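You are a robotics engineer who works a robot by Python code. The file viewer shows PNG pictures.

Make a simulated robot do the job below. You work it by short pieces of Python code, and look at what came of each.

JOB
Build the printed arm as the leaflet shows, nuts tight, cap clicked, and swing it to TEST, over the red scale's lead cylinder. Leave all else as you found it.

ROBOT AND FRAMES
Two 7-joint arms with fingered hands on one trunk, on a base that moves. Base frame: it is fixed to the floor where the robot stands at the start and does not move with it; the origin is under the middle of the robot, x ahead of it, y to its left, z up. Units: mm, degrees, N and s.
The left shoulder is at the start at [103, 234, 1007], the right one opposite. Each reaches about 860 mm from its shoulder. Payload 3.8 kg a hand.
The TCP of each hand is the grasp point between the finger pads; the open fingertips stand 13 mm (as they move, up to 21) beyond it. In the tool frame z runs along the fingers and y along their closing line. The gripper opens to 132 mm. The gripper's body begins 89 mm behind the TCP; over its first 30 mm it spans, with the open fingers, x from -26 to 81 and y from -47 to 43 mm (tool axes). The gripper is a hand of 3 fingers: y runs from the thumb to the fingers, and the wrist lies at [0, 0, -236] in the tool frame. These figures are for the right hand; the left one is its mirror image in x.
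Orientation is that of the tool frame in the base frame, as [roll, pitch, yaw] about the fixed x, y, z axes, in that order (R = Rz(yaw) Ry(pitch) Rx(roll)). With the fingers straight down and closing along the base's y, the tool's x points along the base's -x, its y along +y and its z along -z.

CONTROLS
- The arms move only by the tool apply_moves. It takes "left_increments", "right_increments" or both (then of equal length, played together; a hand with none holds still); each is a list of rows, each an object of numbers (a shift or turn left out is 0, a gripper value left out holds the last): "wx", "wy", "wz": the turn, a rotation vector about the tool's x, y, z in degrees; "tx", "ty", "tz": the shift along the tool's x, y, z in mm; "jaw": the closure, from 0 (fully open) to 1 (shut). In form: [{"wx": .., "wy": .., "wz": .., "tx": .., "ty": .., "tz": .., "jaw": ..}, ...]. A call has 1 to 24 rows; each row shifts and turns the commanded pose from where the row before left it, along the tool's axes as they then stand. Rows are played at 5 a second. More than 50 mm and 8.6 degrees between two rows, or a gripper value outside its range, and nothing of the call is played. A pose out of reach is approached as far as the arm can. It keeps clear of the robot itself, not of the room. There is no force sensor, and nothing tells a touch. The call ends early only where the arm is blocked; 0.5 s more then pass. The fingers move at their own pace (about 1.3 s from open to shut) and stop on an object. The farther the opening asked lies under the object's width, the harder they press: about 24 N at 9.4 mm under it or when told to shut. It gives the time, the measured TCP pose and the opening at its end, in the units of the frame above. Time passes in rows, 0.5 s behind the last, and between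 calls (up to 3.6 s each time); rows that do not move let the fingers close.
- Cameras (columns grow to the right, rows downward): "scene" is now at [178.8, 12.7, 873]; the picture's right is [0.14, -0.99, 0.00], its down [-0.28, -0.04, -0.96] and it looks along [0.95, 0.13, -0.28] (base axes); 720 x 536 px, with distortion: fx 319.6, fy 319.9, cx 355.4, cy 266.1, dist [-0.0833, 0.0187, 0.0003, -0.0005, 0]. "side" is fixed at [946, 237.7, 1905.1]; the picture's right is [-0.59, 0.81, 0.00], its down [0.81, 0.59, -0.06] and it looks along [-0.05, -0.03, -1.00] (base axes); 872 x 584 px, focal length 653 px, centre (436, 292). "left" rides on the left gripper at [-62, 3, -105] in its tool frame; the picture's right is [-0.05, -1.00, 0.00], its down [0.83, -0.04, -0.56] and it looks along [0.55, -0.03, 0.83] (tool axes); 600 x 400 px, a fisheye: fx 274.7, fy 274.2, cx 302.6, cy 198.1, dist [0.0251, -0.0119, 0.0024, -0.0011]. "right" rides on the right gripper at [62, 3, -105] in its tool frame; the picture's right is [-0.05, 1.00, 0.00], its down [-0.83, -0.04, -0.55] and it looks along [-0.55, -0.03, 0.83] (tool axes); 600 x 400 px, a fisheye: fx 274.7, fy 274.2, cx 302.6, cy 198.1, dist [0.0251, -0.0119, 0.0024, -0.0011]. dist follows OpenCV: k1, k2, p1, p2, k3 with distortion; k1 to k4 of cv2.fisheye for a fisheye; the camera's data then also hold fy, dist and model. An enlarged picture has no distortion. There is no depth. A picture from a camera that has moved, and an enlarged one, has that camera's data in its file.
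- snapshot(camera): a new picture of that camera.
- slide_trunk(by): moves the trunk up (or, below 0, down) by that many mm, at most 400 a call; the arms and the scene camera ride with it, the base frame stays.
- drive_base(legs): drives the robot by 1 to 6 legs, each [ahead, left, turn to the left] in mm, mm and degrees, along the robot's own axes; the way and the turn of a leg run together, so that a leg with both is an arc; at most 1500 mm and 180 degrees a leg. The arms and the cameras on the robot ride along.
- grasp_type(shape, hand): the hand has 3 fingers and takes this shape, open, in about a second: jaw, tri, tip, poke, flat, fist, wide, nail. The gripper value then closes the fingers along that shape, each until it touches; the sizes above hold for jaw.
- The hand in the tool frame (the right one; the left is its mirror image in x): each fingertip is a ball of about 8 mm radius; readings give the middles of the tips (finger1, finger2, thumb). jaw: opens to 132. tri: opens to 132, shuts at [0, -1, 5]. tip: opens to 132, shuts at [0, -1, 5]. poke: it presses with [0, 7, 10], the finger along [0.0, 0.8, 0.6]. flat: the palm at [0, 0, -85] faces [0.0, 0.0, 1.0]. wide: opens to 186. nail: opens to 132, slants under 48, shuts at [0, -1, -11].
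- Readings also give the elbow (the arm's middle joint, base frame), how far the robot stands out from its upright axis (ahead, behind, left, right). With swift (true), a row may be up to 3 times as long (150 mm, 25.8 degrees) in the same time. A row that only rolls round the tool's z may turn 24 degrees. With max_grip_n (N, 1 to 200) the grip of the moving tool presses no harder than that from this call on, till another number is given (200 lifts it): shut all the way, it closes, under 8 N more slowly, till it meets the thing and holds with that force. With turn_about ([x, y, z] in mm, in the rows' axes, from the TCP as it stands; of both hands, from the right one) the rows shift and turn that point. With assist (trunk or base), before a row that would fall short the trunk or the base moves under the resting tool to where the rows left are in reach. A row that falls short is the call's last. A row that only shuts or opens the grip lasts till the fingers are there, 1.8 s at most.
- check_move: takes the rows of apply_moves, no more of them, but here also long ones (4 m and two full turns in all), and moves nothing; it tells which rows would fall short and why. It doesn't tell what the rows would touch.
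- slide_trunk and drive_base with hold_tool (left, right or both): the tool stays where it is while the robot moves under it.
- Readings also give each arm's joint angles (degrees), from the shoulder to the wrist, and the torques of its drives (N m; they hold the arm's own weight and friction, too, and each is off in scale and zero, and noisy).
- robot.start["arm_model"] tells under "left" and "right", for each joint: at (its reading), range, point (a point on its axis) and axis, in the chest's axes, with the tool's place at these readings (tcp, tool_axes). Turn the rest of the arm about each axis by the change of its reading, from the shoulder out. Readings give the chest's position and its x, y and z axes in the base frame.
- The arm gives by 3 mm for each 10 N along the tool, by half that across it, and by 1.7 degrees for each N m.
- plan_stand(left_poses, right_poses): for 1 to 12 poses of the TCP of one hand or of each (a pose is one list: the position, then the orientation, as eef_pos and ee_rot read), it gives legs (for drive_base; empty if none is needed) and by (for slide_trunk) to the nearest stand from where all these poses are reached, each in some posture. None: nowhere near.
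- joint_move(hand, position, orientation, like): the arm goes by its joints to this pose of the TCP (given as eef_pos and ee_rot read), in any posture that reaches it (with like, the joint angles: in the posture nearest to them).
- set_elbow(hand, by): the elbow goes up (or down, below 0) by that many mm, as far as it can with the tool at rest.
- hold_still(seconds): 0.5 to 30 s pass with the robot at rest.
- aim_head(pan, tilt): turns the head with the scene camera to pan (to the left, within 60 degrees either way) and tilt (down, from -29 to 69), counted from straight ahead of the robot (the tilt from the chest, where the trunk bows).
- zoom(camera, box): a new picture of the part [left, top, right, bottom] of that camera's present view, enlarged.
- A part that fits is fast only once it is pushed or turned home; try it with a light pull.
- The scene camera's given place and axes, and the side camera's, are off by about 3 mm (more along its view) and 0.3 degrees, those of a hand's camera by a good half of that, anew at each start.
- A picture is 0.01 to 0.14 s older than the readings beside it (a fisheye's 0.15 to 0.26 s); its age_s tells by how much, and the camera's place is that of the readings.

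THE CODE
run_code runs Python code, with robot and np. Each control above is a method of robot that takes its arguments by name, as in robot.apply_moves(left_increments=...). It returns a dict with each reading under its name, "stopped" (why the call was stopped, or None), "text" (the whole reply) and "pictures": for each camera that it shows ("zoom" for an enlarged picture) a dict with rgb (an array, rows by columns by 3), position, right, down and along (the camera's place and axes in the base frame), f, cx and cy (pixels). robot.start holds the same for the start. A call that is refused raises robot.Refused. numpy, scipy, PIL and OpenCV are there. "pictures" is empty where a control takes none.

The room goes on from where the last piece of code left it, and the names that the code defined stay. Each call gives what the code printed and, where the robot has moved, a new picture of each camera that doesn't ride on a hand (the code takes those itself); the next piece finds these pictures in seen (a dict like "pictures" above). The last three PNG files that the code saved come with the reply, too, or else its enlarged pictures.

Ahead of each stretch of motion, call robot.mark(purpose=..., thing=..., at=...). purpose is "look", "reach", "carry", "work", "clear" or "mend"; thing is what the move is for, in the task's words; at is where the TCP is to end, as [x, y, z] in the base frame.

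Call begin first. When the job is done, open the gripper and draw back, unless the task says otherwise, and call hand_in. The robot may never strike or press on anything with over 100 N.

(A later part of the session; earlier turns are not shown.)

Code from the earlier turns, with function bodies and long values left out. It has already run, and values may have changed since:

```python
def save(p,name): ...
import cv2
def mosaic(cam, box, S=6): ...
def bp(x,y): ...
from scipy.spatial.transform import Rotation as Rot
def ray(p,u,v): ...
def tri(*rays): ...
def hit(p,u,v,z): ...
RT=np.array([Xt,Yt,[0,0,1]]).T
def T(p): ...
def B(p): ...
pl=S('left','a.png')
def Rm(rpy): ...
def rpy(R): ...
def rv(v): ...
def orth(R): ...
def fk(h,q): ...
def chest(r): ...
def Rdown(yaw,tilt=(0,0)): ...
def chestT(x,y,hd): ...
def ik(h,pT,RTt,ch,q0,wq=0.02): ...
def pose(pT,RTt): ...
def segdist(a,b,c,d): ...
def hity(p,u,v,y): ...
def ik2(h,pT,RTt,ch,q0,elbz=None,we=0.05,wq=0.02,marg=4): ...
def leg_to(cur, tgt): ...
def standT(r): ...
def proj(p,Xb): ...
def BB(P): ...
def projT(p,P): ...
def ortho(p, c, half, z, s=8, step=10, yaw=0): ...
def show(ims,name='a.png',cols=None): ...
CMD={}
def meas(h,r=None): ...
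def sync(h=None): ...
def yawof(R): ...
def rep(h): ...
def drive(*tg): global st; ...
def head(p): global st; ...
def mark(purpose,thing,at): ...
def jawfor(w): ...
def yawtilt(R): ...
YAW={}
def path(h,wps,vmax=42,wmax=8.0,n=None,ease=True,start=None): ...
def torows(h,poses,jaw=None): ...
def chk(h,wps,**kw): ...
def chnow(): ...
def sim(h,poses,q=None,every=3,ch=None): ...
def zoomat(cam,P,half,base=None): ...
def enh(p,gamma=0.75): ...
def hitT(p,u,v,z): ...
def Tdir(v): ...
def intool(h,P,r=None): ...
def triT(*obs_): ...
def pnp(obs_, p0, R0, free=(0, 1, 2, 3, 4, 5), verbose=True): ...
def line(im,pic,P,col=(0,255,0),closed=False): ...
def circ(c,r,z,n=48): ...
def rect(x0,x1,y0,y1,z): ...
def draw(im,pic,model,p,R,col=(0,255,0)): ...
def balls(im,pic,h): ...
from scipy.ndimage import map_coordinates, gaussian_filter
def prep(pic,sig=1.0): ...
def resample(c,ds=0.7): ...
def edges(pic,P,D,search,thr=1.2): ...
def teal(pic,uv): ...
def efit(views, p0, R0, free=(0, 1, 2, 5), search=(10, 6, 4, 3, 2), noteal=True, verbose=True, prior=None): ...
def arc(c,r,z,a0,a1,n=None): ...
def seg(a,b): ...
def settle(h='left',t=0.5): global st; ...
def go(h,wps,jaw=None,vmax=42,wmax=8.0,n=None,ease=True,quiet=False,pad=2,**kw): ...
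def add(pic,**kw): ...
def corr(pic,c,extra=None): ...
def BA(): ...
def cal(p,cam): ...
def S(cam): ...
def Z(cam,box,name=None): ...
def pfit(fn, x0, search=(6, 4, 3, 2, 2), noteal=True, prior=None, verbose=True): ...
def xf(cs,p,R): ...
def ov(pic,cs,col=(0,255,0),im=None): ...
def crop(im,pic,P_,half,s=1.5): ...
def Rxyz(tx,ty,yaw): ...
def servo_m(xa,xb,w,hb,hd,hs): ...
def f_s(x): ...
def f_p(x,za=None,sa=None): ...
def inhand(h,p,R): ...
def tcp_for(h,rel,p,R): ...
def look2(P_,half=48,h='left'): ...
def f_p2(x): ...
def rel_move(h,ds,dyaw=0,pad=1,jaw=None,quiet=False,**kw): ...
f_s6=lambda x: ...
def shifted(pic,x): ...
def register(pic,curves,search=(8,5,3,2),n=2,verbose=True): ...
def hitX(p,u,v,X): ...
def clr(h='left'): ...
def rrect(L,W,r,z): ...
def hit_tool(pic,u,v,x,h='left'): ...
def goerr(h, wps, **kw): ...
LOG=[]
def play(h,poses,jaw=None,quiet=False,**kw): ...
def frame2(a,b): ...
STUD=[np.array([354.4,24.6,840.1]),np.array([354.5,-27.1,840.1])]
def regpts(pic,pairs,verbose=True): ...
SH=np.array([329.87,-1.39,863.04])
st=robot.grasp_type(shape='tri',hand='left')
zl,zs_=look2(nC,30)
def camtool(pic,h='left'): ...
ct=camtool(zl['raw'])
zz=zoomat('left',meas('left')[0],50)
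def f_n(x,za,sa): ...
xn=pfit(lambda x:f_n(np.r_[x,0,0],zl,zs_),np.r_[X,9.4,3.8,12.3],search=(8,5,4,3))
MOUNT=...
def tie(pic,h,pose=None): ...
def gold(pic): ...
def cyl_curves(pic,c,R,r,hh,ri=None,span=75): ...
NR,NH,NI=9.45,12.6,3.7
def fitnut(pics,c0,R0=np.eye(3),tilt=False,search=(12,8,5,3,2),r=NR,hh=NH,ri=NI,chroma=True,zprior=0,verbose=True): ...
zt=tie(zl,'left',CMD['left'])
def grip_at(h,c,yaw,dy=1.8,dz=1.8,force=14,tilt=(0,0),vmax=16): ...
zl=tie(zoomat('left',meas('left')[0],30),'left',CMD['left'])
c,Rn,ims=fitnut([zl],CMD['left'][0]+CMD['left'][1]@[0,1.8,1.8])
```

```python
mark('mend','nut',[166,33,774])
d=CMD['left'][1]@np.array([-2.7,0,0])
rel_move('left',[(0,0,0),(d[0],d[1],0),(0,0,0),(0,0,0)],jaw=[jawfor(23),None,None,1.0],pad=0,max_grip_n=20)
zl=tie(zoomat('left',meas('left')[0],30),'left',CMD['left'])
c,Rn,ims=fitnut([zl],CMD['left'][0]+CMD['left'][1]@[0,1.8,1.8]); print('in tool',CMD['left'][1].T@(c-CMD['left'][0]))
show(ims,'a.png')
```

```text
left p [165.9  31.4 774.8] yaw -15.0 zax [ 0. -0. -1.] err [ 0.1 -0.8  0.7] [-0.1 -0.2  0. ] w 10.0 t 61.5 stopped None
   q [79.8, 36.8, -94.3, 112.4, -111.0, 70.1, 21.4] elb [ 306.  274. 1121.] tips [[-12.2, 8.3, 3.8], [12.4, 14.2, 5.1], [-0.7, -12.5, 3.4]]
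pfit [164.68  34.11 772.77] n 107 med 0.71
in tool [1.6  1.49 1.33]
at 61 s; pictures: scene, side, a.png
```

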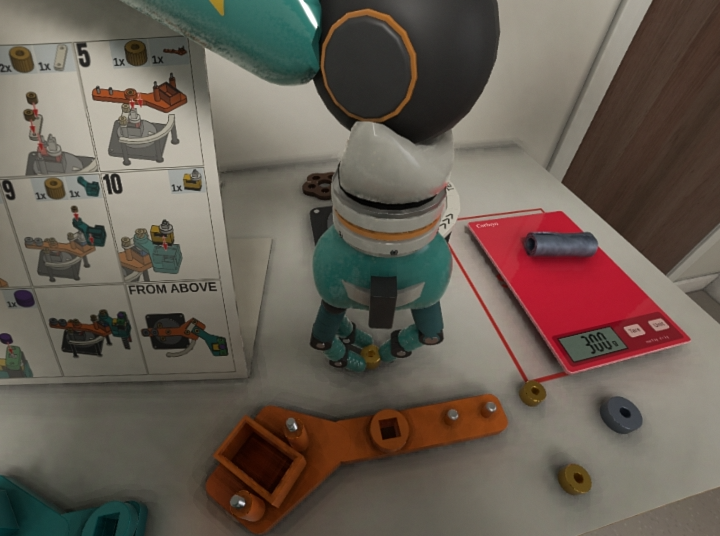

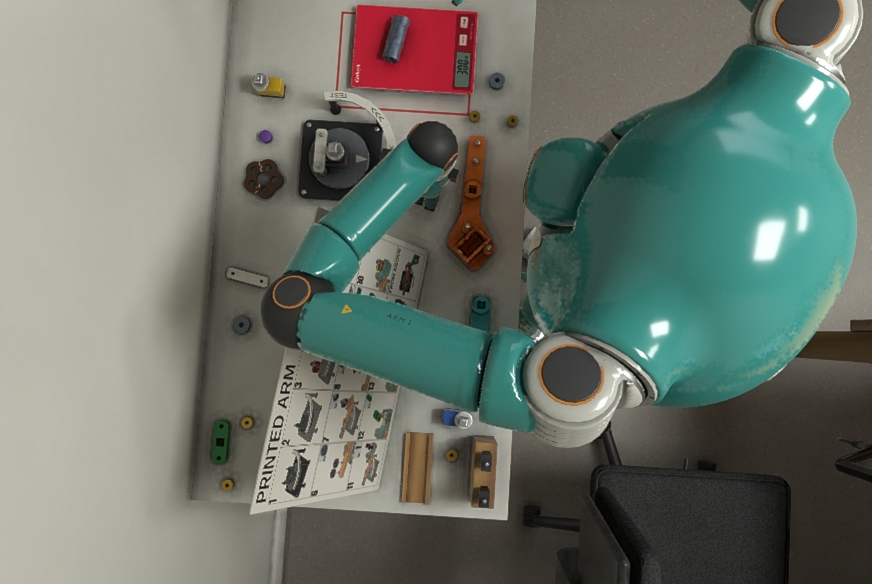

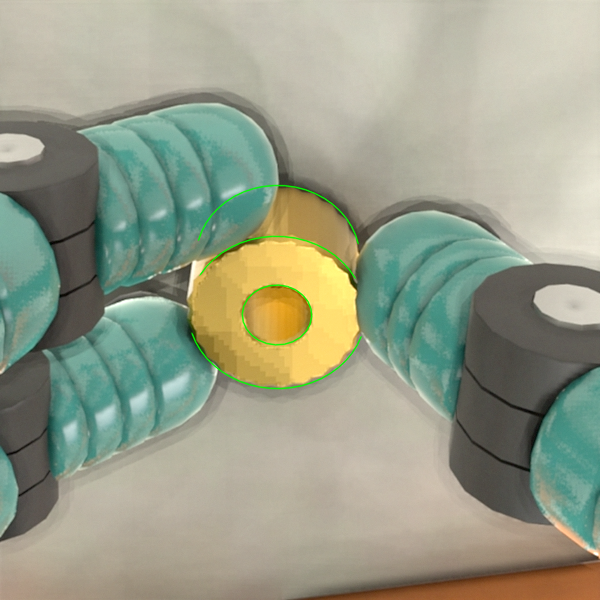

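```python
ch=chnow()
def jac(h,q):
    p,R,pts=fk(h,q); return np.array([(fk(h,q+np.eye(7)[i]*0.01)[0]-p)/0.01 for i in range(7)]).T
for l in LOG:
    q=np.array(l['q1']); p=ch[1]@fk('left',q)[0]+ch[0]
    print(l['t'],'move',(l['c1']-l['c0']).round(1),'err',(l['m1']-l['c1']).round(1),'fkerr',(p-l['c1']).round(1),'dq',(q-l['q0']).round(1))
print((ch[1]@jac('left',q)).round(1))
```

```text
44.4 move [ 0.8  1.2 -5.5] err [-0.8 -3.6  0.5] fkerr [-0.7 -3.6  1.9] dq [-0.4 -0.5  0.  -0.8 -0.1 -0.5 -0.3]
45.5 move [ 0.  0. 24.] err [-2.3 -1.3 -0.3] fkerr [-1.3 -1.5  1.4] dq [1.7 2.5 0.6 3.3 0.4 2.  1.1]
48.6 move [-104.  -145.1   64.8] err [-2.4 -1.4 -1.8] fkerr [-2.1 -1.2  2.3] dq [ 10.7 -12.7   1.5  10.   -2.2   8.8 -47.1]
49.5 move [ 2.3  0.9 -5. ] err [1.8 0.6 2.4] fkerr [1.1 0.6 4.8] dq [-1.7 -1.2  2.  -6.8  6.3  1.9 -7.8]
50.8 move [-1.1  0.  -7. ] err [ 0.6 -0.8  3.4] fkerr [ 1.  -0.3  6.4] dq [-0.4 -0.4 -0.2 -0.2 -0.4 -0.5  0.2]
52.4 move [ 0.   0.  -6.5] err [ 0.7 -1.3  2.6] fkerr [ 0.8 -0.7  5.6] dq [-0.6 -0.5 -0.2 -0.6 -0.4 -0.6 -0.2]
53.4 move [ 3.  7. 48.] err [-1.6 -2.6  4. ] fkerr [ 0.3 -1.4  5.8] dq [3.4 3.9 2.  4.1 2.4 3.9 1.1]
57.3 move [-195.6   10.8  -72.1] err [ 0.8 -1.7  1.3] fkerr [ 0.8 -1.2  1.8] dq [ -3.6  -8.2  -9.3  33.4 -24.6  -5.1 120.9]
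59.1 move [ -0.3  -0.5 -30.9] err [-2.2  0.1  0.6] fkerr [-1.7 -0.1  1. ] dq [-3.1 -2.  -2.  -2.8 -3.8 -1.8 -0.2]
61.5 move [ 2.6 -0.7  0. ] err [ 0.1 -0.8  0.7] fkerr [-0.6 -0.1  0.6] dq [ 0.   0.2  0.1 -0.6  0.4 -0.2 -0.8]
[[ 4.4  7.8 -0.  -6.5 -3.1  2.4  0. ]
 [-4.7  3.5 -6.6  1.6  2.3  3.3 -0. ]
 [ 5.4  0.6  4.9  1.6 -0.  -0.   0. ]]
at 61 s; pictures: none, as the robot has not moved
```

```python
mark('carry','nut',[354.3,-27.1,846])
def nut_rel(h,zl,guess=None,tilt=True,**kw):
    p,R=CMD[h]; zt=tie(zl,h,CMD[h]); c,Rn,ims=fitnut([zt],p+R@(guess if guess is not None else np.array([0,1.8,1.8])),tilt=tilt,**kw)
    return R.T@(c-p),R.T@Rn,ims
rn=np.array([1.6,1.5,1.3]); Rw=Rdown(-15)
t=STUD[1]+[0,0,4+NH]-Rw@rn
go('left',[([168,31,815],-15),([215,10,872],-15),([320,-24,892],-15),(t+[-1,0,14],-15),(t,-15)],vmax=36)
zl,zs_=look2(STUD[1]+[-8,10,0],42)
rn,Rn,ims=nut_rel('left',zl,rn); print(rn)
show([ims[0],enh(zs_)],'a.png')
```

```text
left p [355.3 -28.5 859.8] yaw -15.0 zax [ 0. -0. -1.] err [-0.3  0.5  1.8] [-0.2 -0.1  0. ] w 7.7 t 64.3 stopped None
   q [87.5, 37.8, -84.8, 77.2, -90.1, 75.2, -17.8] elb [ 309.  258. 1170.] tips [[-12.5, 3.8, 2.9], [12.7, 15.4, 5.7], [0.3, -10.1, 3.0]]
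pfit [333.95 -19.26 825.29   1.39   0.26] n 45 med 0.46
[23.48  3.75 32.71]
at 64 s; pictures: scene, side, a.png
```

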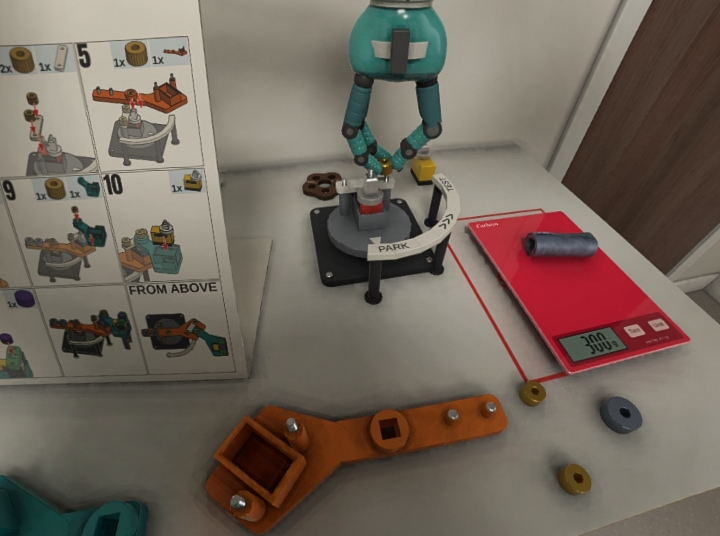

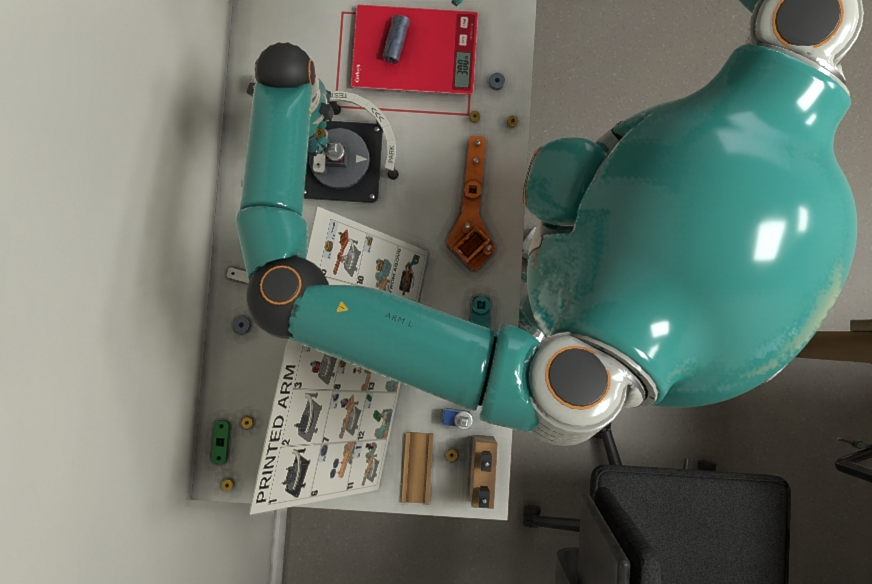

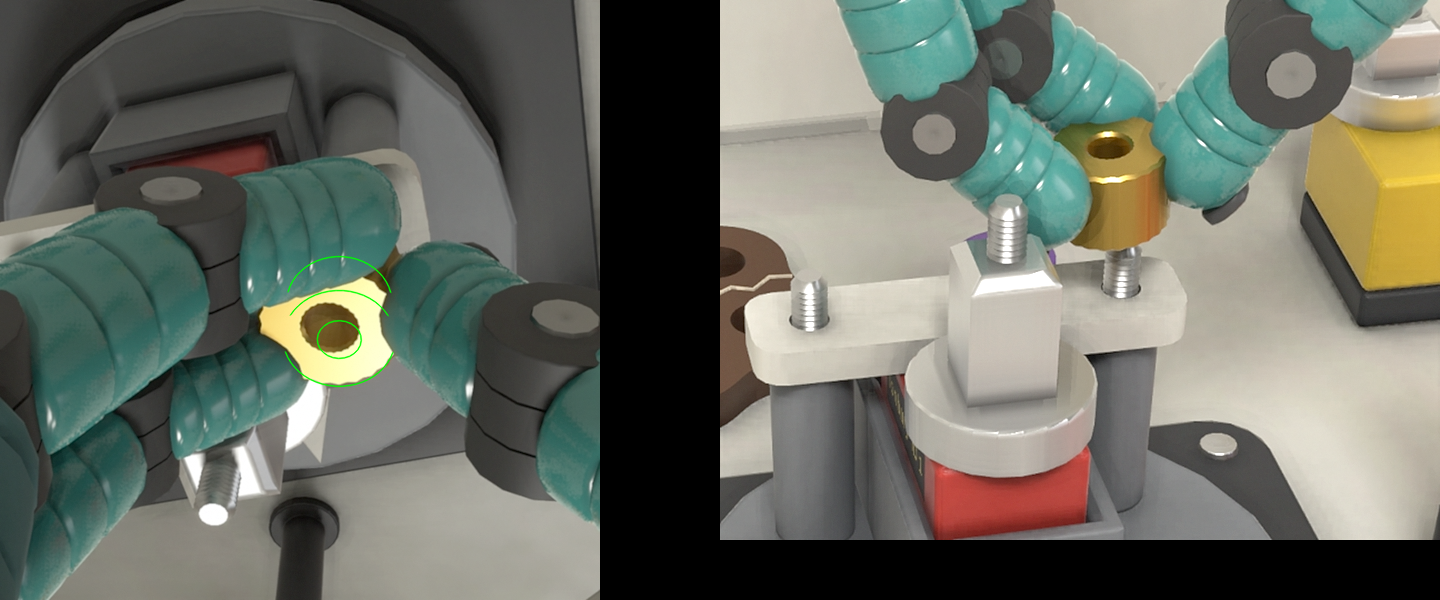

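```python
zl_=regpts(zl,[(SH,(213,514))]); zs2=regpts(zs_,[(SH,(289,200)),(STUD[0],(89,275))])
X,e=triT((zl_,(330,327)),(zs2,(390,146))); print(X,e,X-STUD[1],intool('left',X))
s6=zoomat('scene',X-[0,0,6],22); s6=shifted(s6,np.array([s6['right'],s6['down']])@(zs2['position']-zs_['position']))
l6=zoomat('left',X-[0,0,3],18); l6=shifted(l6,np.array([l6['right'],l6['down']])@(zl_['position']-zl['position']))
cs=[circ(X,NR,X[2]),circ(X,NI,X[2]),circ(X,NR,X[2]-NH),circ(STUD[1],1.9,STUD[1][2])]
show([balls(ov(l6,cs),l6,'left'),balls(ov(s6,cs),s6,'left')],'a.png')
```

```text
reg [ 0.98 -0.69] [-0.  0.]
reg [0.42 0.24] [ 0.3  2.7 -0.3 -3. ]
[353.16 -23.51 857.4 ] [0.13 0.13] [-1.34  3.59 17.3 ] [3.37 4.25 2.37]
at 64 s; pictures: a.png
```

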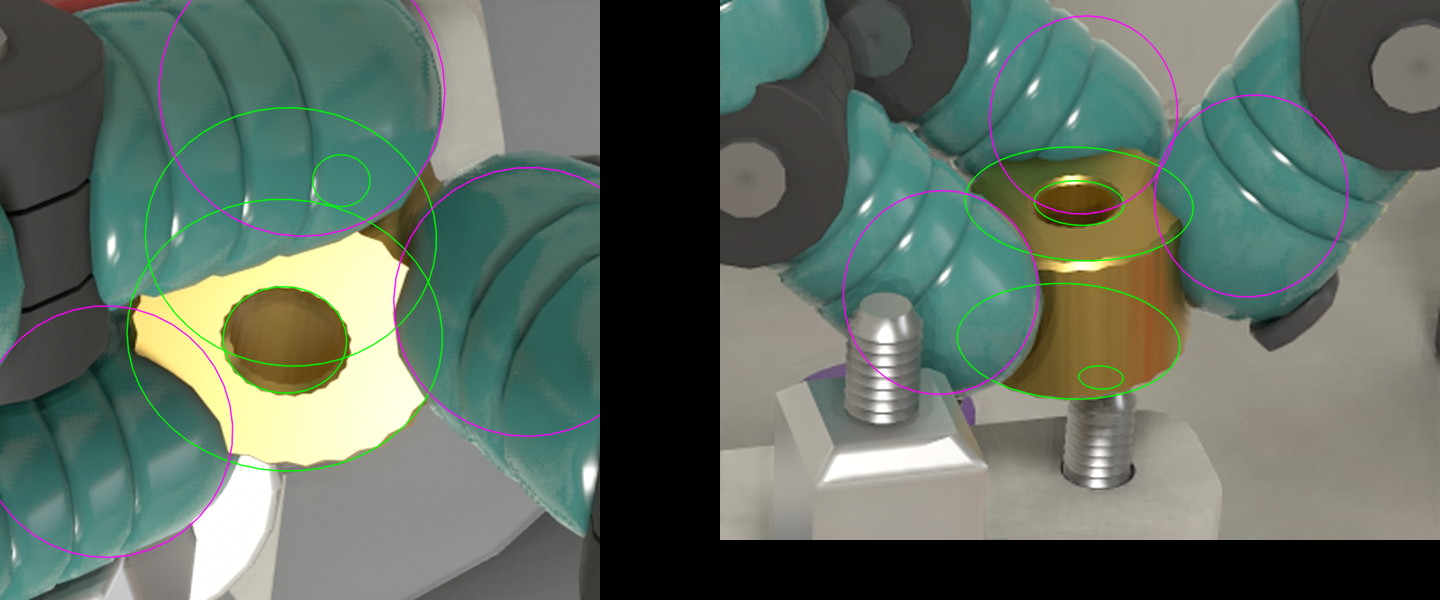

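```python
def fitcyl(pics,c0,t0=(0,0),r=NR,hh=NH,ri=NI,search=(10,7,5,3,2),tilt=True,verbose=True,sides=True):
    def fn(x):
        R=rv([x[3],x[4],0]) if tilt else rv([t0[0],t0[1],0]); c=x[:3]; out=[]
        for p in pics:
            v=R.T@(T(p['position'])-c); az=np.degrees(np.arctan2(v[1],v[0])); a=np.radians([az+88,az-88])
            cs=[circ((0,0),r-0.1,-0.15),circ((0,0),ri,-0.1,24),arc((0,0),r,-hh+0.15,az-80,az+80)]
            if sides: cs+=[seg((r*np.cos(b),r*np.sin(b),-1),(r*np.cos(b),r*np.sin(b),-hh+1)) for b in a]
            out.append((p,xf(cs,c,R)))
        return out
    x=pfit(fn,np.r_[c0,t0] if tilt else np.array(c0,float),search=search,verbose=verbose)
    return x[:3],(x[3:] if tilt else np.array(t0,float)),[ov(*v) for v in fn(x)]
c,tl,ims=fitcyl([l6,s6],X,(-3,0)); cb_=c-rv([*tl,0])@[0,0,NH]; print('bottom-stud',cb_-STUD[1])
show(ims,'a.png')
```

```text
pfit [353.1  -23.32 857.26  -1.21   0.35] n 117 med 0.86
bottom-stud [-1.48  3.51  4.56]
at 64 s; pictures: a.png
```

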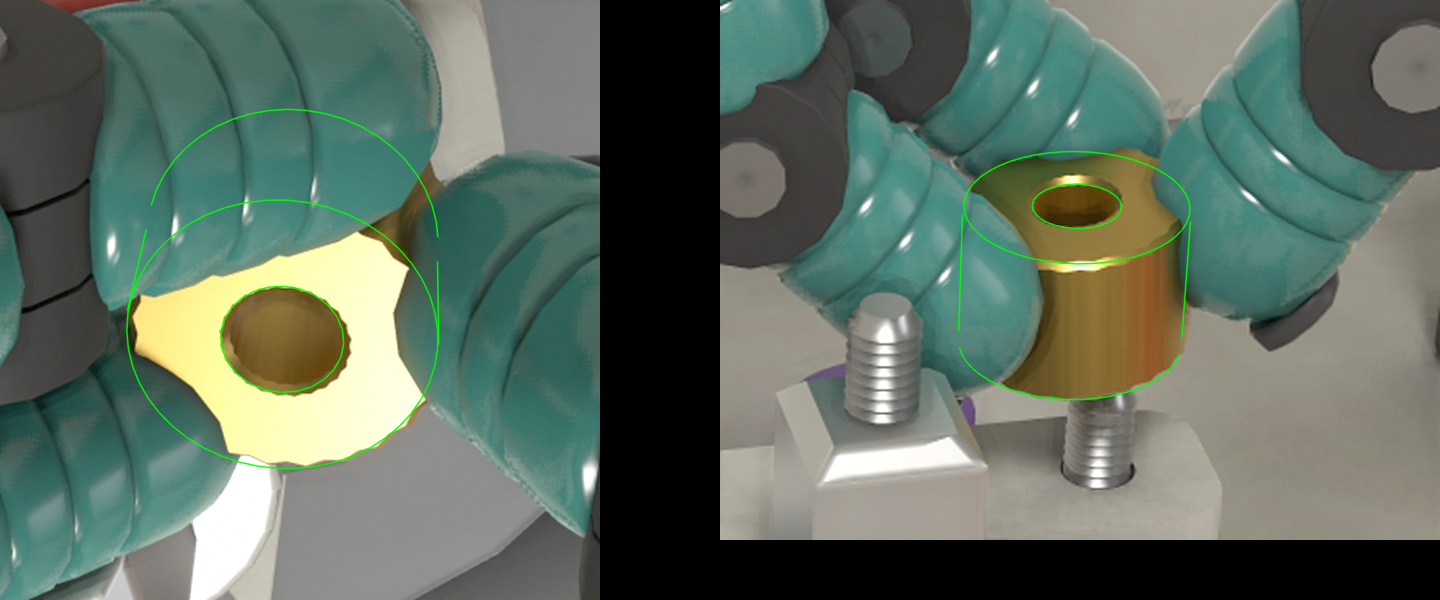

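```python
def track(ref,uv,new,guess,half=16,search=34):
    # patch of ref around uv found in new near guess; pictures may differ in scale
    s=new['f']/ref['f']; a=np.sqrt(np.asarray(ref['rgb']).astype(np.float32)); b=np.sqrt(np.asarray(new['rgb']).astype(np.float32))
    M=np.array([[1/s,0,uv[0]-half/s],[0,1/s,uv[1]-half/s]]); t=cv2.warpAffine(a,M,(2*half+1,2*half+1),flags=cv2.INTER_LINEAR|cv2.WARP_INVERSE_MAP,borderMode=cv2.BORDER_REPLICATE)
    g=np.round(guess).astype(int); n=half+search
    w=cv2.warpAffine(b,np.array([[1.,0,g[0]-n],[0,1,g[1]-n]]),(2*n+1,2*n+1),flags=cv2.INTER_NEAREST|cv2.WARP_INVERSE_MAP,borderMode=cv2.BORDER_REPLICATE)
    r=cv2.matchTemplate(w,t,cv2.TM_CCOEFF_NORMED); j,i=np.unravel_index(r.argmax(),r.shape); o=np.zeros(2)
    if 0<i<r.shape[1]-1 and 0<j<r.shape[0]-1:
        o=np.array([0.5*(r[j,i-1]-r[j,i+1])/(r[j,i-1]-2*r[j,i]+r[j,i+1]),0.5*(r[j-1,i]-r[j+1,i])/(r[j-1,i]-2*r[j,i]+r[j+1,i])])
    return g+np.array([i,j])-search+o, float(r.max())
class Watch:
    """two views; static landmarks and held points are tracked from the last pair of pictures"""
    def __init__(s,h,center,half,pics,land,held):
        s.h=h; s.c=np.array(center,float); s.half=half; s.pics=list(pics); s.land=land; s.held=held; s.cmd=CMD[h]; s.solve()
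    def solve(s):
        s.reg=[regpts(p,l,verbose=False) for p,l in zip(s.pics,s.land)]
        s.X=[]; 
        for a,b in s.held:
            X,e=triT((s.reg[0],a),(s.reg[1],b)); s.X.append(X); print('  held',X.round(2),'miss',e[0])
        return s.X
    def update(s,half=16):
        new=look2(s.c,s.half,s.h); p0,R0=s.cmd; p1,R1=CMD[s.h]; sc=[]
        land=[]
        for k in (0,1):
            L=[]
            for P_,uv in s.land[k]:
                u,c=track(s.pics[k],uv,new[k],projT(new[k],P_)[0],half); sc.append(round(c,2))
                if c>0.6: L.append((P_,u))
            land.append(L)
        held=[]
        for X,(a,b) in zip(s.X,s.held):
            Xn=p1+R1@R0.T@(X-p0); u0,c0=track(s.pics[0],a,new[0],projT(new[0],Xn)[0],half+8); u1,c1=track(s.pics[1],b,new[1],projT(new[1],Xn)[0],half+8); held.append((u0,u1)); sc+=[round(c0,2),round(c1,2)]
        print('  scores',sc); s.pics=list(new); s.land=land; s.held=held; s.cmd=CMD[s.h]; return s.solve()
    def view(s,cs=(),name='a.png'):
        ims=[]
        for k in (0,1):
            im=ov(s.reg[k],cs)
            for u in [uv for _,uv in s.land[k]]+[h_[k] for h_ in s.held]: cv2.drawMarker(im,(int(round(u[0])),int(round(u[1]))),(255,0,0),cv2.MARKER_CROSS,7,1)
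            ims.append(im)
        show(ims,name)
W=Watch('left',STUD[1]+[-8,10,0],42,(zl,zs_),[[(SH,(213,514))],[(SH,(289,200)),(STUD[0],(89,275))]],[((330,327),(390,146))])
rel_move('left',[(1.0,-2.5,-1),(0.3,-0.6,-1.2)],pad=2)
X=W.update()[0]; print('off',X-STUD[1]-[0,0,NH]); W.view([circ(STUD[1],1.9,STUD[1][2])])
```

```text
held [353.16 -23.51 857.4 ] miss 0.13
left p [355.9 -31.2 856. ] yaw -15.0 zax [ 0. -0. -1.] err [-1.   0.8  0.2] [-0.2 -0.1  0. ] w 7.5 t 65.2 stopped None
   q [87.4, 37.0, -84.9, 76.0, -90.2, 75.0, -18.3] elb [ 311.  253. 1164.] tips [[-12.1, 4.6, 4.2], [12.7, 15.4, 5.7], [0.3, -10.1, 3.0]]
  scores [0.99, 0.99, 0.99, 0.98, 0.95]
  held [354.48 -26.5  854.62] miss 0.07
off [-0.02  0.6   1.92]
at 65 s; pictures: scene, side, a.png
```

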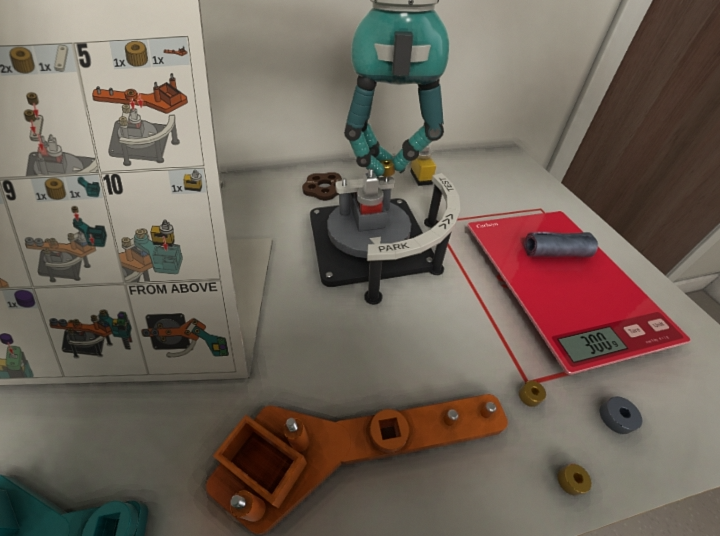

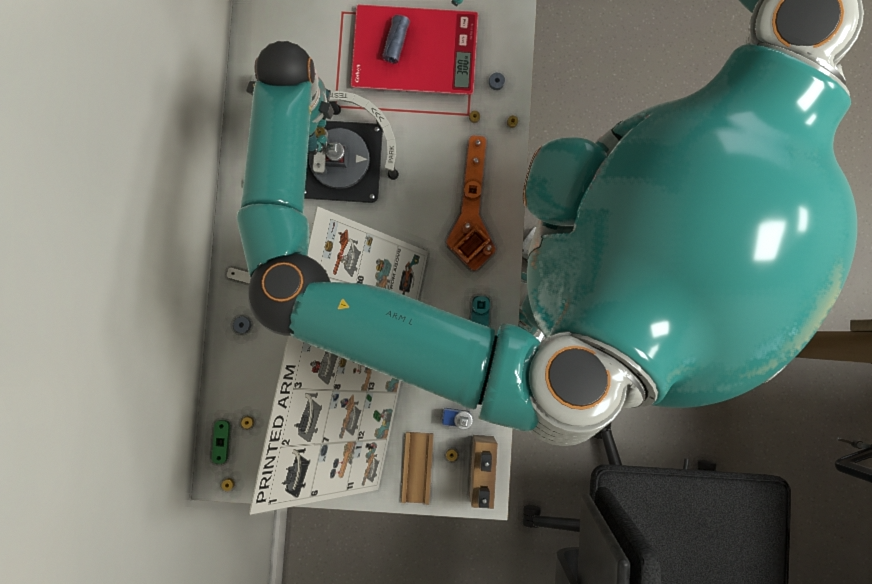

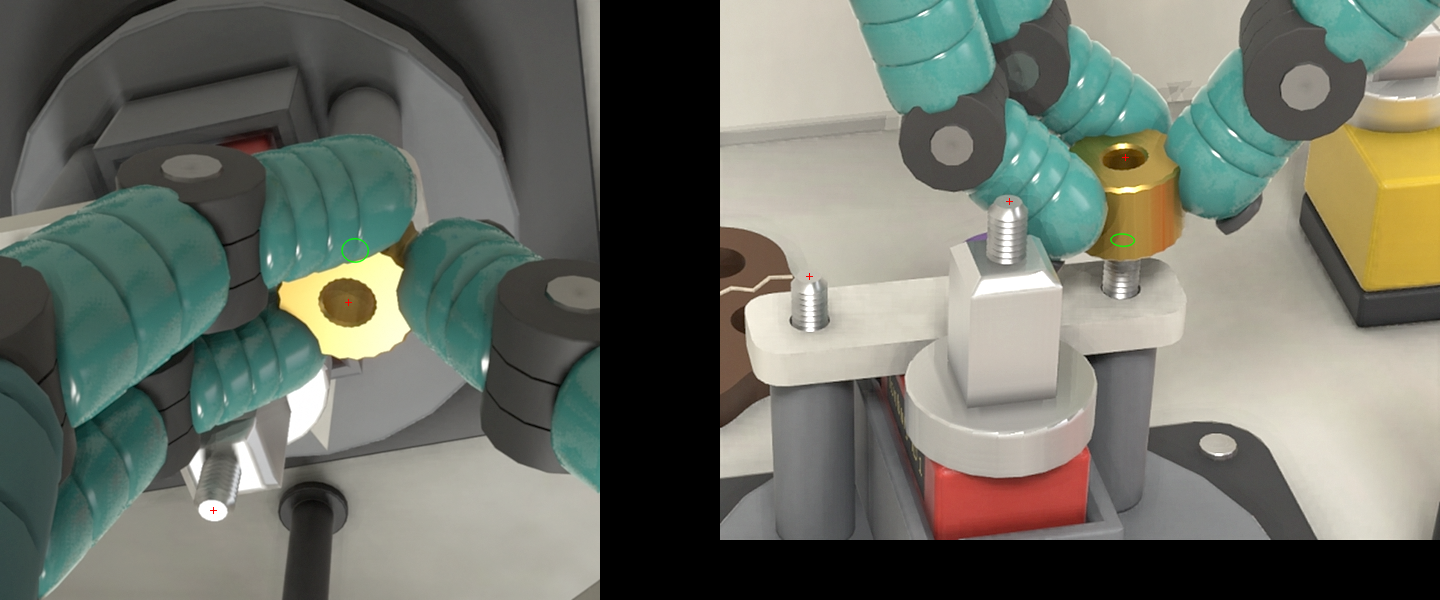

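```python
rel_move('left',[(0,-0.3,-2),(0,0,-2),(0,0,-1.5)],pad=2)
X=W.update()[0]; print('off',X-STUD[1]-[0,0,NH])
if (X-STUD[1])[2]-NH<-2.8:
    rel_move('left',[(0,0,-1.5),(0,0,-1.5)],pad=2)
    X=W.update()[0]; print('off',X-STUD[1]-[0,0,NH])
W.view([circ(STUD[1],1.9,STUD[1][2])]); print(st['left_joint torques'])
```

```text
left p [357.1 -32.1 850.1] yaw -15.0 zax [ 0. -0. -1.] err [ 0.1  0.3 -0.2] [-0.1 -0.1  0. ] w 6.4 t 66.5 stopped None
   q [86.9, 36.5, -85.1, 75.3, -90.5, 74.6, -18.6] elb [ 307.  250. 1166.] tips [[-12.1, 4.6, 4.2], [12.5, 13.7, 5.1], [0.3, -10.4, 3.3]]
  scores [0.99, 0.79, 0.97, 0.92, 0.9]
  held [354.76 -27.78 847.95] miss 0.04
off [ 0.26 -0.68 -4.75]
left p [357.5 -32.5 848.9] yaw -15.0 zax [ 0. -0. -1.] err [ 0.6 -0.1  1.6] [-0.2 -0.   0. ] w 6.7 t 67.4 stopped None
   q [86.8, 36.5, -85.1, 75.2, -90.5, 74.5, -18.7] elb [ 311.  254. 1166.] tips [[-12.1, 4.6, 4.2], [12.5, 13.7, 5.1], [0.3, -10.4, 3.3]]
  scores [0.99, 0.95, 0.99, 0.99, 0.99]
  held [354.78 -27.77 848.02] miss 0.04
off [ 0.28 -0.67 -4.68]
[10.82, 3.99, 5.99, 0.3, -0.02, 0.21, 0.03]
at 67 s; pictures: scene, side, a.png
```

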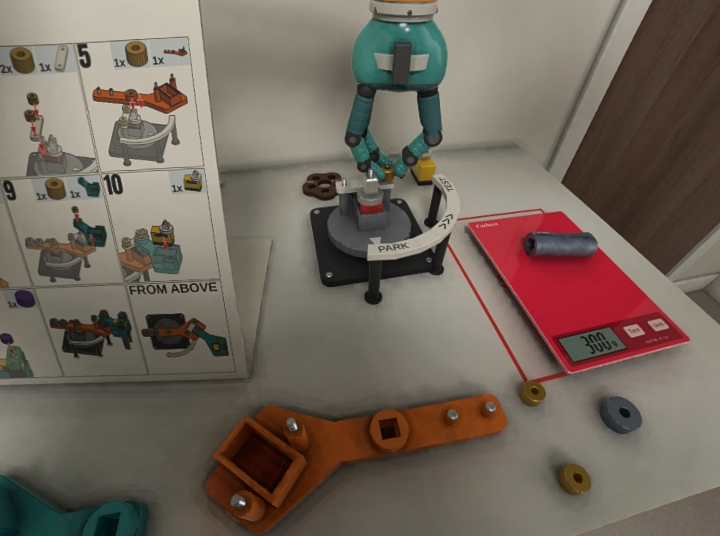

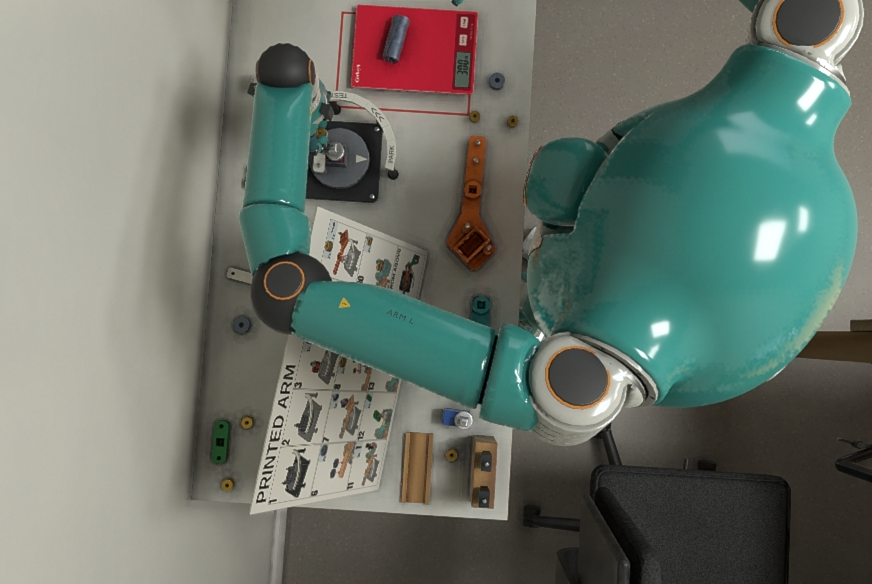

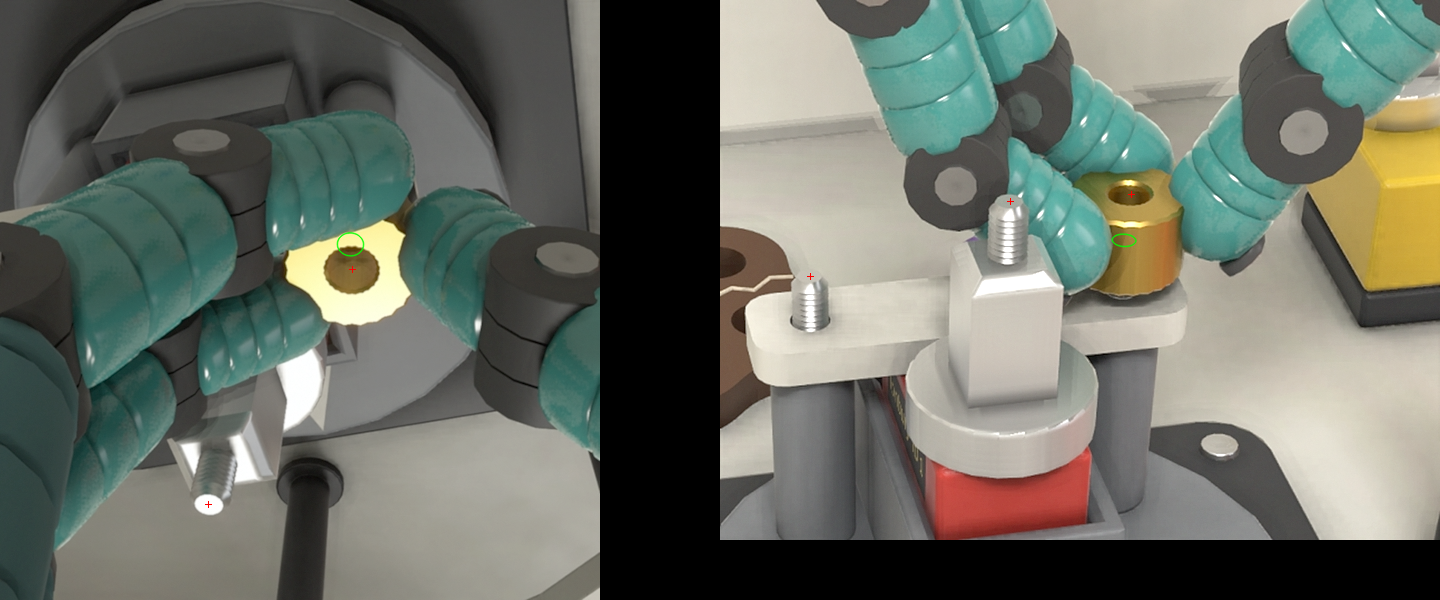

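```python
def real_tcp(regpic,h):
    # TCP place implied by a registered hand picture
    t=tie(regpic,h,CMD[h]); return CMD[h][0]+T(regpic['position'])-T(t['position'])
pr_=real_tcp(W.reg[0],'left'); rn=CMD['left'][1].T@(X-pr_); print('real-cmd',pr_-CMD['left'][0],'nut in tool',rn)
def turn_poses(h,axis,ang,dz=0,step=8.4,start=None):
    p,R=start or CMD[h]; n=int(np.ceil(abs(ang)/step)); out=[]; a=np.array([axis[0],axis[1],0.])
    for i in range(1,n+1):
        Q=rv([0,0,ang*i/n]); out.append((a+Q@(p-a)+[0,0,dz*i/n],Q@R))
    return out
def turn(h,axis,ang,dz=0,pad=1,**kw):
    ps=turn_poses(h,axis,ang,dz); play(h,ps+[ps[-1]]*pad,**kw); YAW[h]+=ang
mark('work','nut',[354.5,-27.1,846])
ax=CMD['left'][0]+CMD['left'][1]@rn
turn('left',ax,-84,-0.3); print(st['left_joint torques'])
zl,zs_=look2(STUD[1]+[-8,10,0],42); show([enh(zl),enh(zs_)],'a.png')
```

```text
real-cmd [-1.29  0.6   1.84] nut in tool [1.89 3.63 1.11]
left p [351.6 -29.2 848.1] yaw -99.0 zax [ 0.01 -0.01 -1.  ] err [-0.6  0.4  1.1] [-0.3 -0.4  0. ] w 7.9 t 69.8 stopped None
   q [86.5, 37.3, -85.1, 77.4, -91.3, 74.2, -101.2] elb [ 309.  257. 1165.] tips [[-12.1, 4.6, 4.2], [11.7, 13.0, 3.9], [0.3, -10.4, 3.3]]
[10.91, 4.56, 6.28, -1.63, -0.52, 0.08, -0.02]
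at 70 s; pictures: scene, side, a.png
```

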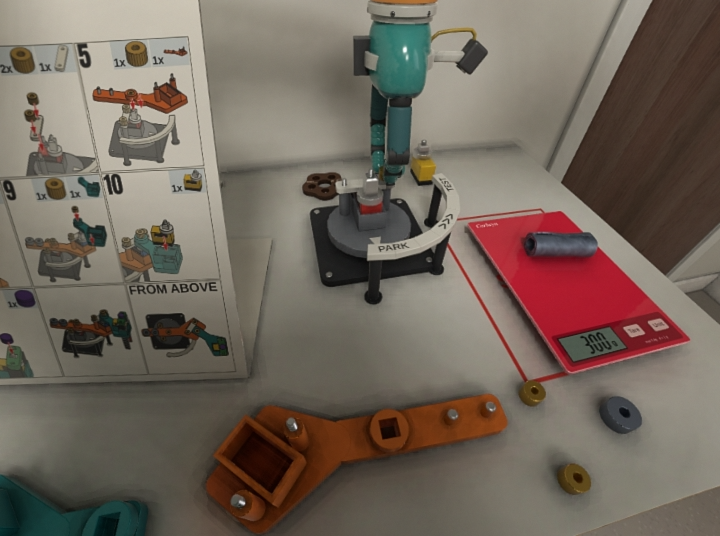

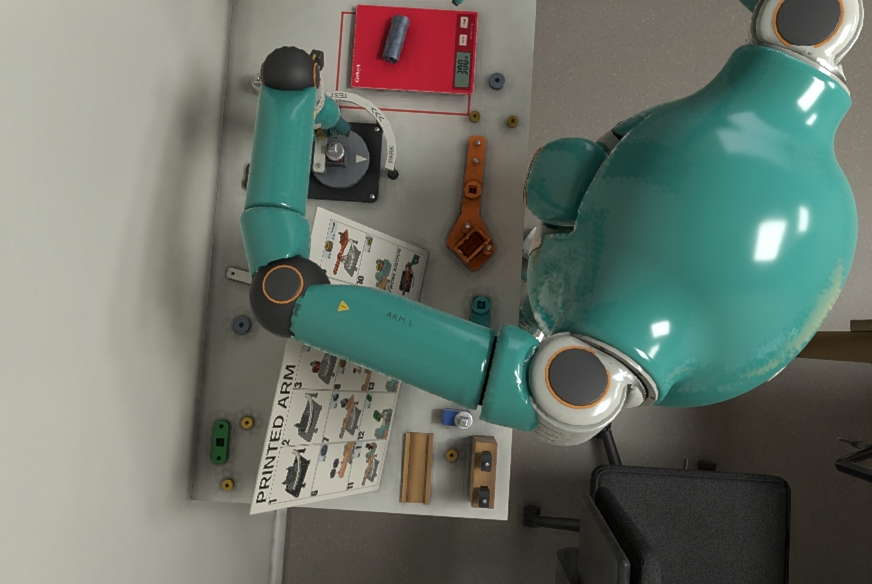

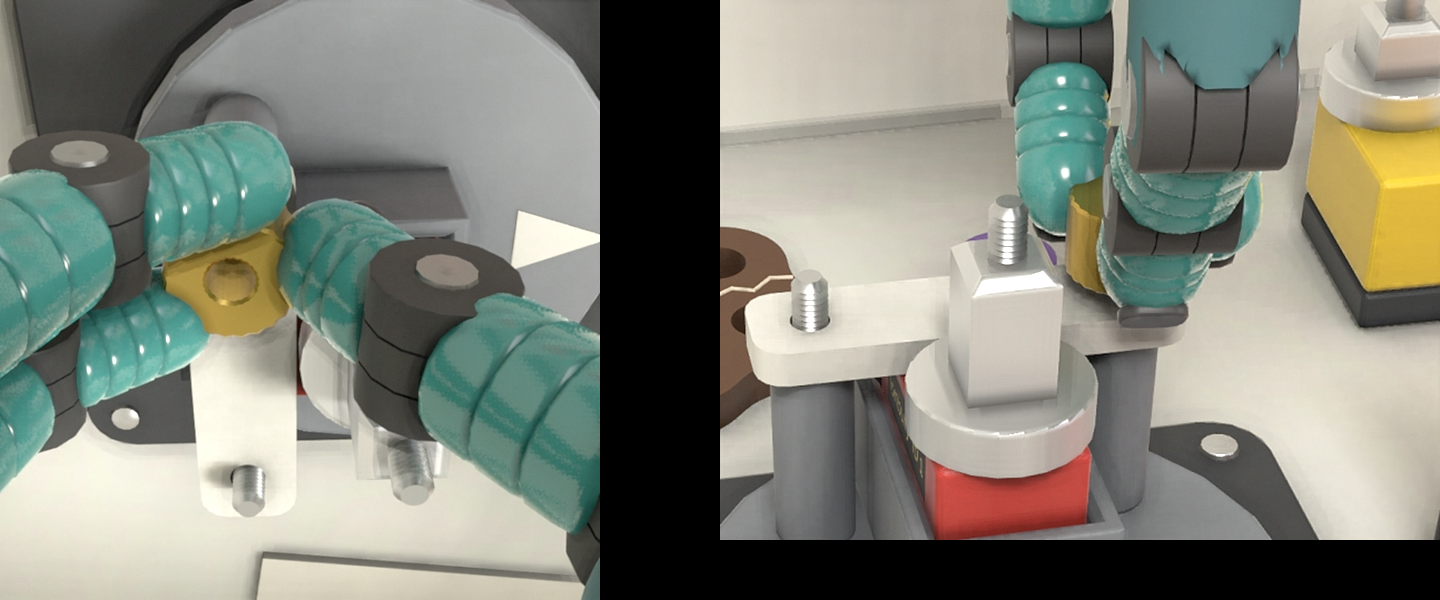

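```python
def backstroke(h,ax,yaw_to,z,wopen=27,dy=1.8,pad=2):
    # open, then turn back about the nut's axis, ending with the nut at tool (0,dy)
    p,R=CMD[h]; y0=YAW[h]; r0=R.T@(np.array([ax[0],ax[1],p[2]])-p); n=int(np.ceil(abs(yaw_to-y0)/8.4)); ps=[(p,R)]
    for i in range(1,n+1):
        f=i/n; Q=Rdown(y0+(yaw_to-y0)*f); rr=r0*(1-f)+np.array([0,dy,0])*f
        ps.append((np.array([ax[0],ax[1],p[2]+(z-p[2])*f])-Q@rr,Q))
    play(h,ps+[ps[-1]]*pad,jaw=[jawfor(wopen)]+[None]*(n+pad),quiet=True); YAW[h]=yaw_to
ax=ax-0.5*(pr_-CMD['left'][0])*0   # axis in the frame of the command
backstroke('left',ax,-22,849.0); rep('left')
zl,zs_=look2(STUD[1]+[-8,10,0],42)
def nutmeas(zl,zs_,guess,land0,land1,**kw):
    a=regpts(zl,land0,verbose=False); b=regpts(zs_,land1,verbose=False)
    c,t,ims=fitcyl([a,b],guess,**kw); return c,t,ims,a,b
u0,c0=track(W.pics[0],W.land[0][0][1],zl,projT(zl,SH)[0],12); u1,c1=track(W.pics[1],W.land[1][0][1],zs_,projT(zs_,SH)[0]); print(u0,c0,u1,c1)
c,t,ims,a,b=nutmeas(zl,zs_,[354.6,-27.3,847.3],[(SH,u0)],[(SH,u1)])
show(ims,'a.png')
```

```text
left p [355.7 -29.4 849.4] yaw -21.8 zax [ 0. -0. -1.] err [0.3 0.6 0.4] [-0.2 -0.2  0.2] w 28.4 t 73.3 stopped None
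   q [87.4, 37.3, -85.7, 76.6, -90.2, 74.1, -24.8] elb [ 307.  257. 1168.] tips [[-11.7, 21.4, 4.5], [11.6, 21.7, 5.2], [0.3, -22.9, 4.1]]
[229.89 507.97] 0.9909736514091492 [289.38 201.52] 0.8175428509712219
pfit [354.59 -27.42 847.46   0.21  -1.75] n 370 med 0.60
at 73 s; pictures: scene, side, a.png
```

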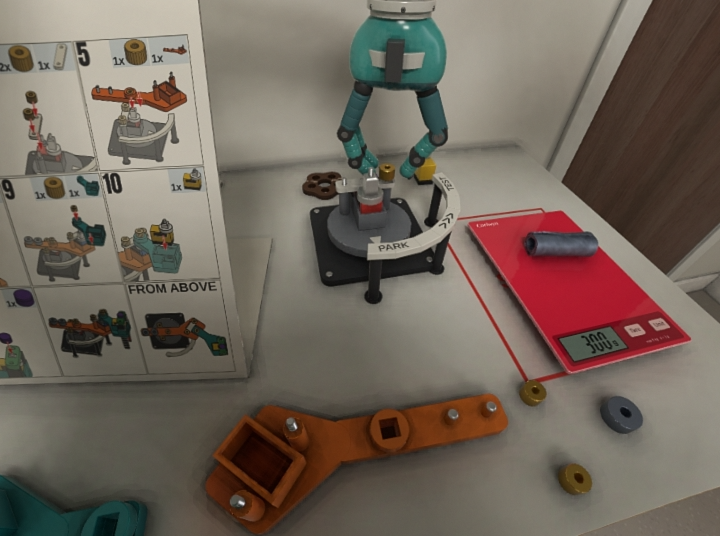

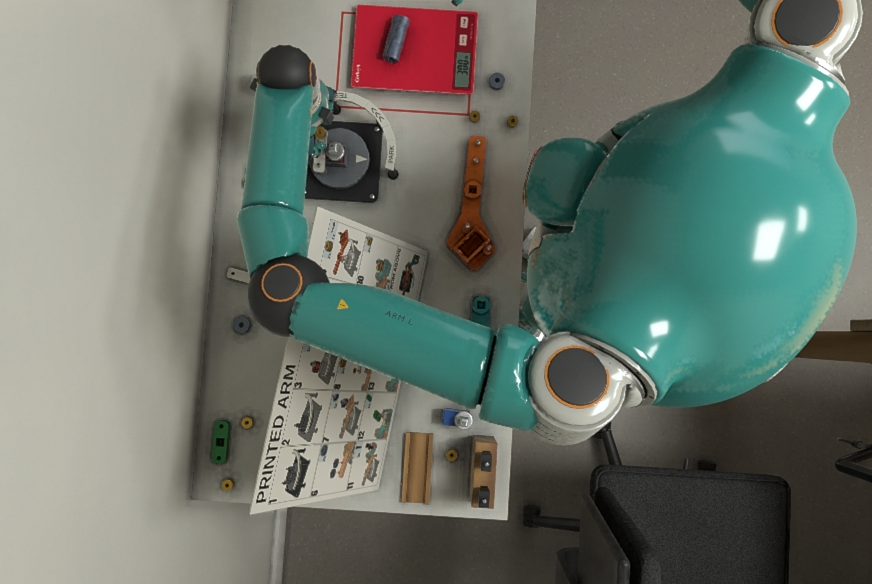

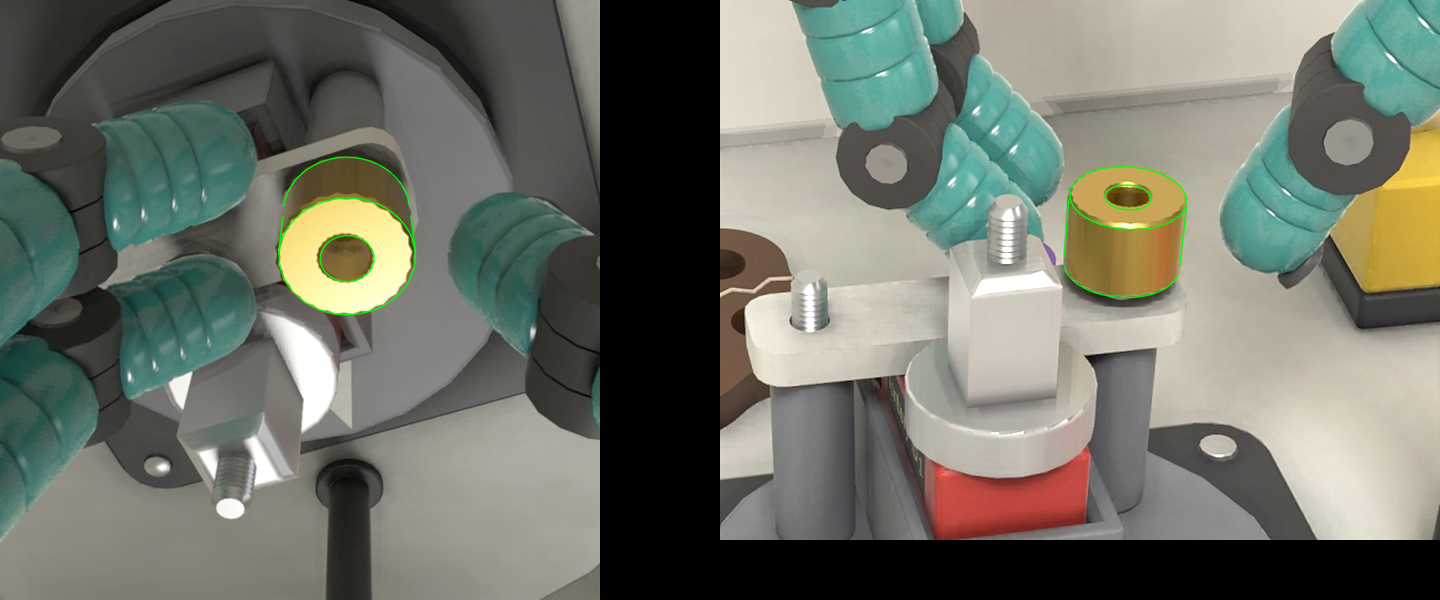

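```python
REF={'l':(zl,u0),'s':(zs_,u1)}
def stroke(h,ax,ang,dz,force,pre=None):
    p,R=CMD[h]; ps=[]
    if pre is not None: p=p+pre; ps.append((p,R))
    ps.append((p,R)); k=len(ps); ps+=turn_poses(h,ax,ang,dz,start=(p,R))
    play(h,ps,jaw=[None]*(k-1)+[1.0]+[None]*(len(ps)-k),quiet=True,max_grip_n=force); YAW[h]+=ang
    print('  turned: torque7',st[h+'_joint torques'][6],'yaw lag %.1f'%((yawof(meas(h)[1])-YAW[h]+180)%360-180),'err',(meas(h)[0]-CMD[h][0]).round(1),'tips',st[h+'_fingertips'])
def nutlook(h,guess,center,P_):
    zl,zs_=look2(center,42,h)
    u0,c0=track(*REF['l'],zl,projT(zl,P_)[0],12); u1,c1=track(*REF['s'],zs_,projT(zs_,P_)[0])
    c,t,ims,a,b=nutmeas(zl,zs_,guess,[(P_,u0)],[(P_,u1)],tilt=False,verbose=False,search=(7,5,3,2))
    off=real_tcp(a,h)-CMD[h][0]; print('nut top',c.round(2),'scores %.2f %.2f'%(c0,c1),'real-cmd',off.round(1))
    return c,off,ims
c,off,ims=nutlook('left',c,STUD[1]+[-8,10,0],SH)
OFF=off.copy()
for k in range(3):
    axc=c-OFF; want=axc-CMD['left'][1]@np.array([0,1.8,1.6]); pre=want-CMD['left'][0]; print('pre',pre.round(1))
    stroke('left',axc,-81,-0.8,14,pre if np.linalg.norm(pre)>0.8 else None)
    backstroke('left',axc,-22,CMD['left'][0][2]+0.2)
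    c,off,ims=nutlook('left',c-[0,0,0.5],STUD[1]+[-8,10,0],SH); OFF=0.4*OFF+0.6*off
show(ims,'a.png')
```

```text
nut top [354.82 -27.38 847.29] scores 1.00 0.99 real-cmd [-0.6  1.6  1.6]
pre [-0.6 -0.7 -1.7]
  turned: torque7 -0.04 yaw lag -0.4 err [-0.8  0.3  0.1] tips [[-12.1, 11.4, 3.9], [11.9, 12.1, 4.5], [0.1, -12.9, 3.5]]
nut top [354.72 -27.3  847.16] scores 0.99 0.89 real-cmd [-1.9  1.6  0.2]
pre [0.6 0.1 1.3]
  turned: torque7 0.01 yaw lag -0.3 err [-0.8  1.4 -0.4] tips [[-11.9, 10.8, 4.2], [12.2, 12.5, 4.2], [0.2, -13.2, 2.9]]
nut top [354.61 -27.12 847.18] scores 0.99 0.89 real-cmd [-2.   1.2 -2.1]
pre [0.2 0.5 2.3]
  turned: torque7 0.04 yaw lag -0.1 err [ 0.1  0.7 -1.2] tips [[-12.1, 8.5, 4.0], [12.1, 11.1, 4.2], [0.6, -14.2, 3.9]]
nut top [354.8  -27.35 846.81] scores 0.99 0.90 real-cmd [-1.6  1.3 -1.3]
at 95 s; pictures: scene, side, a.png
```

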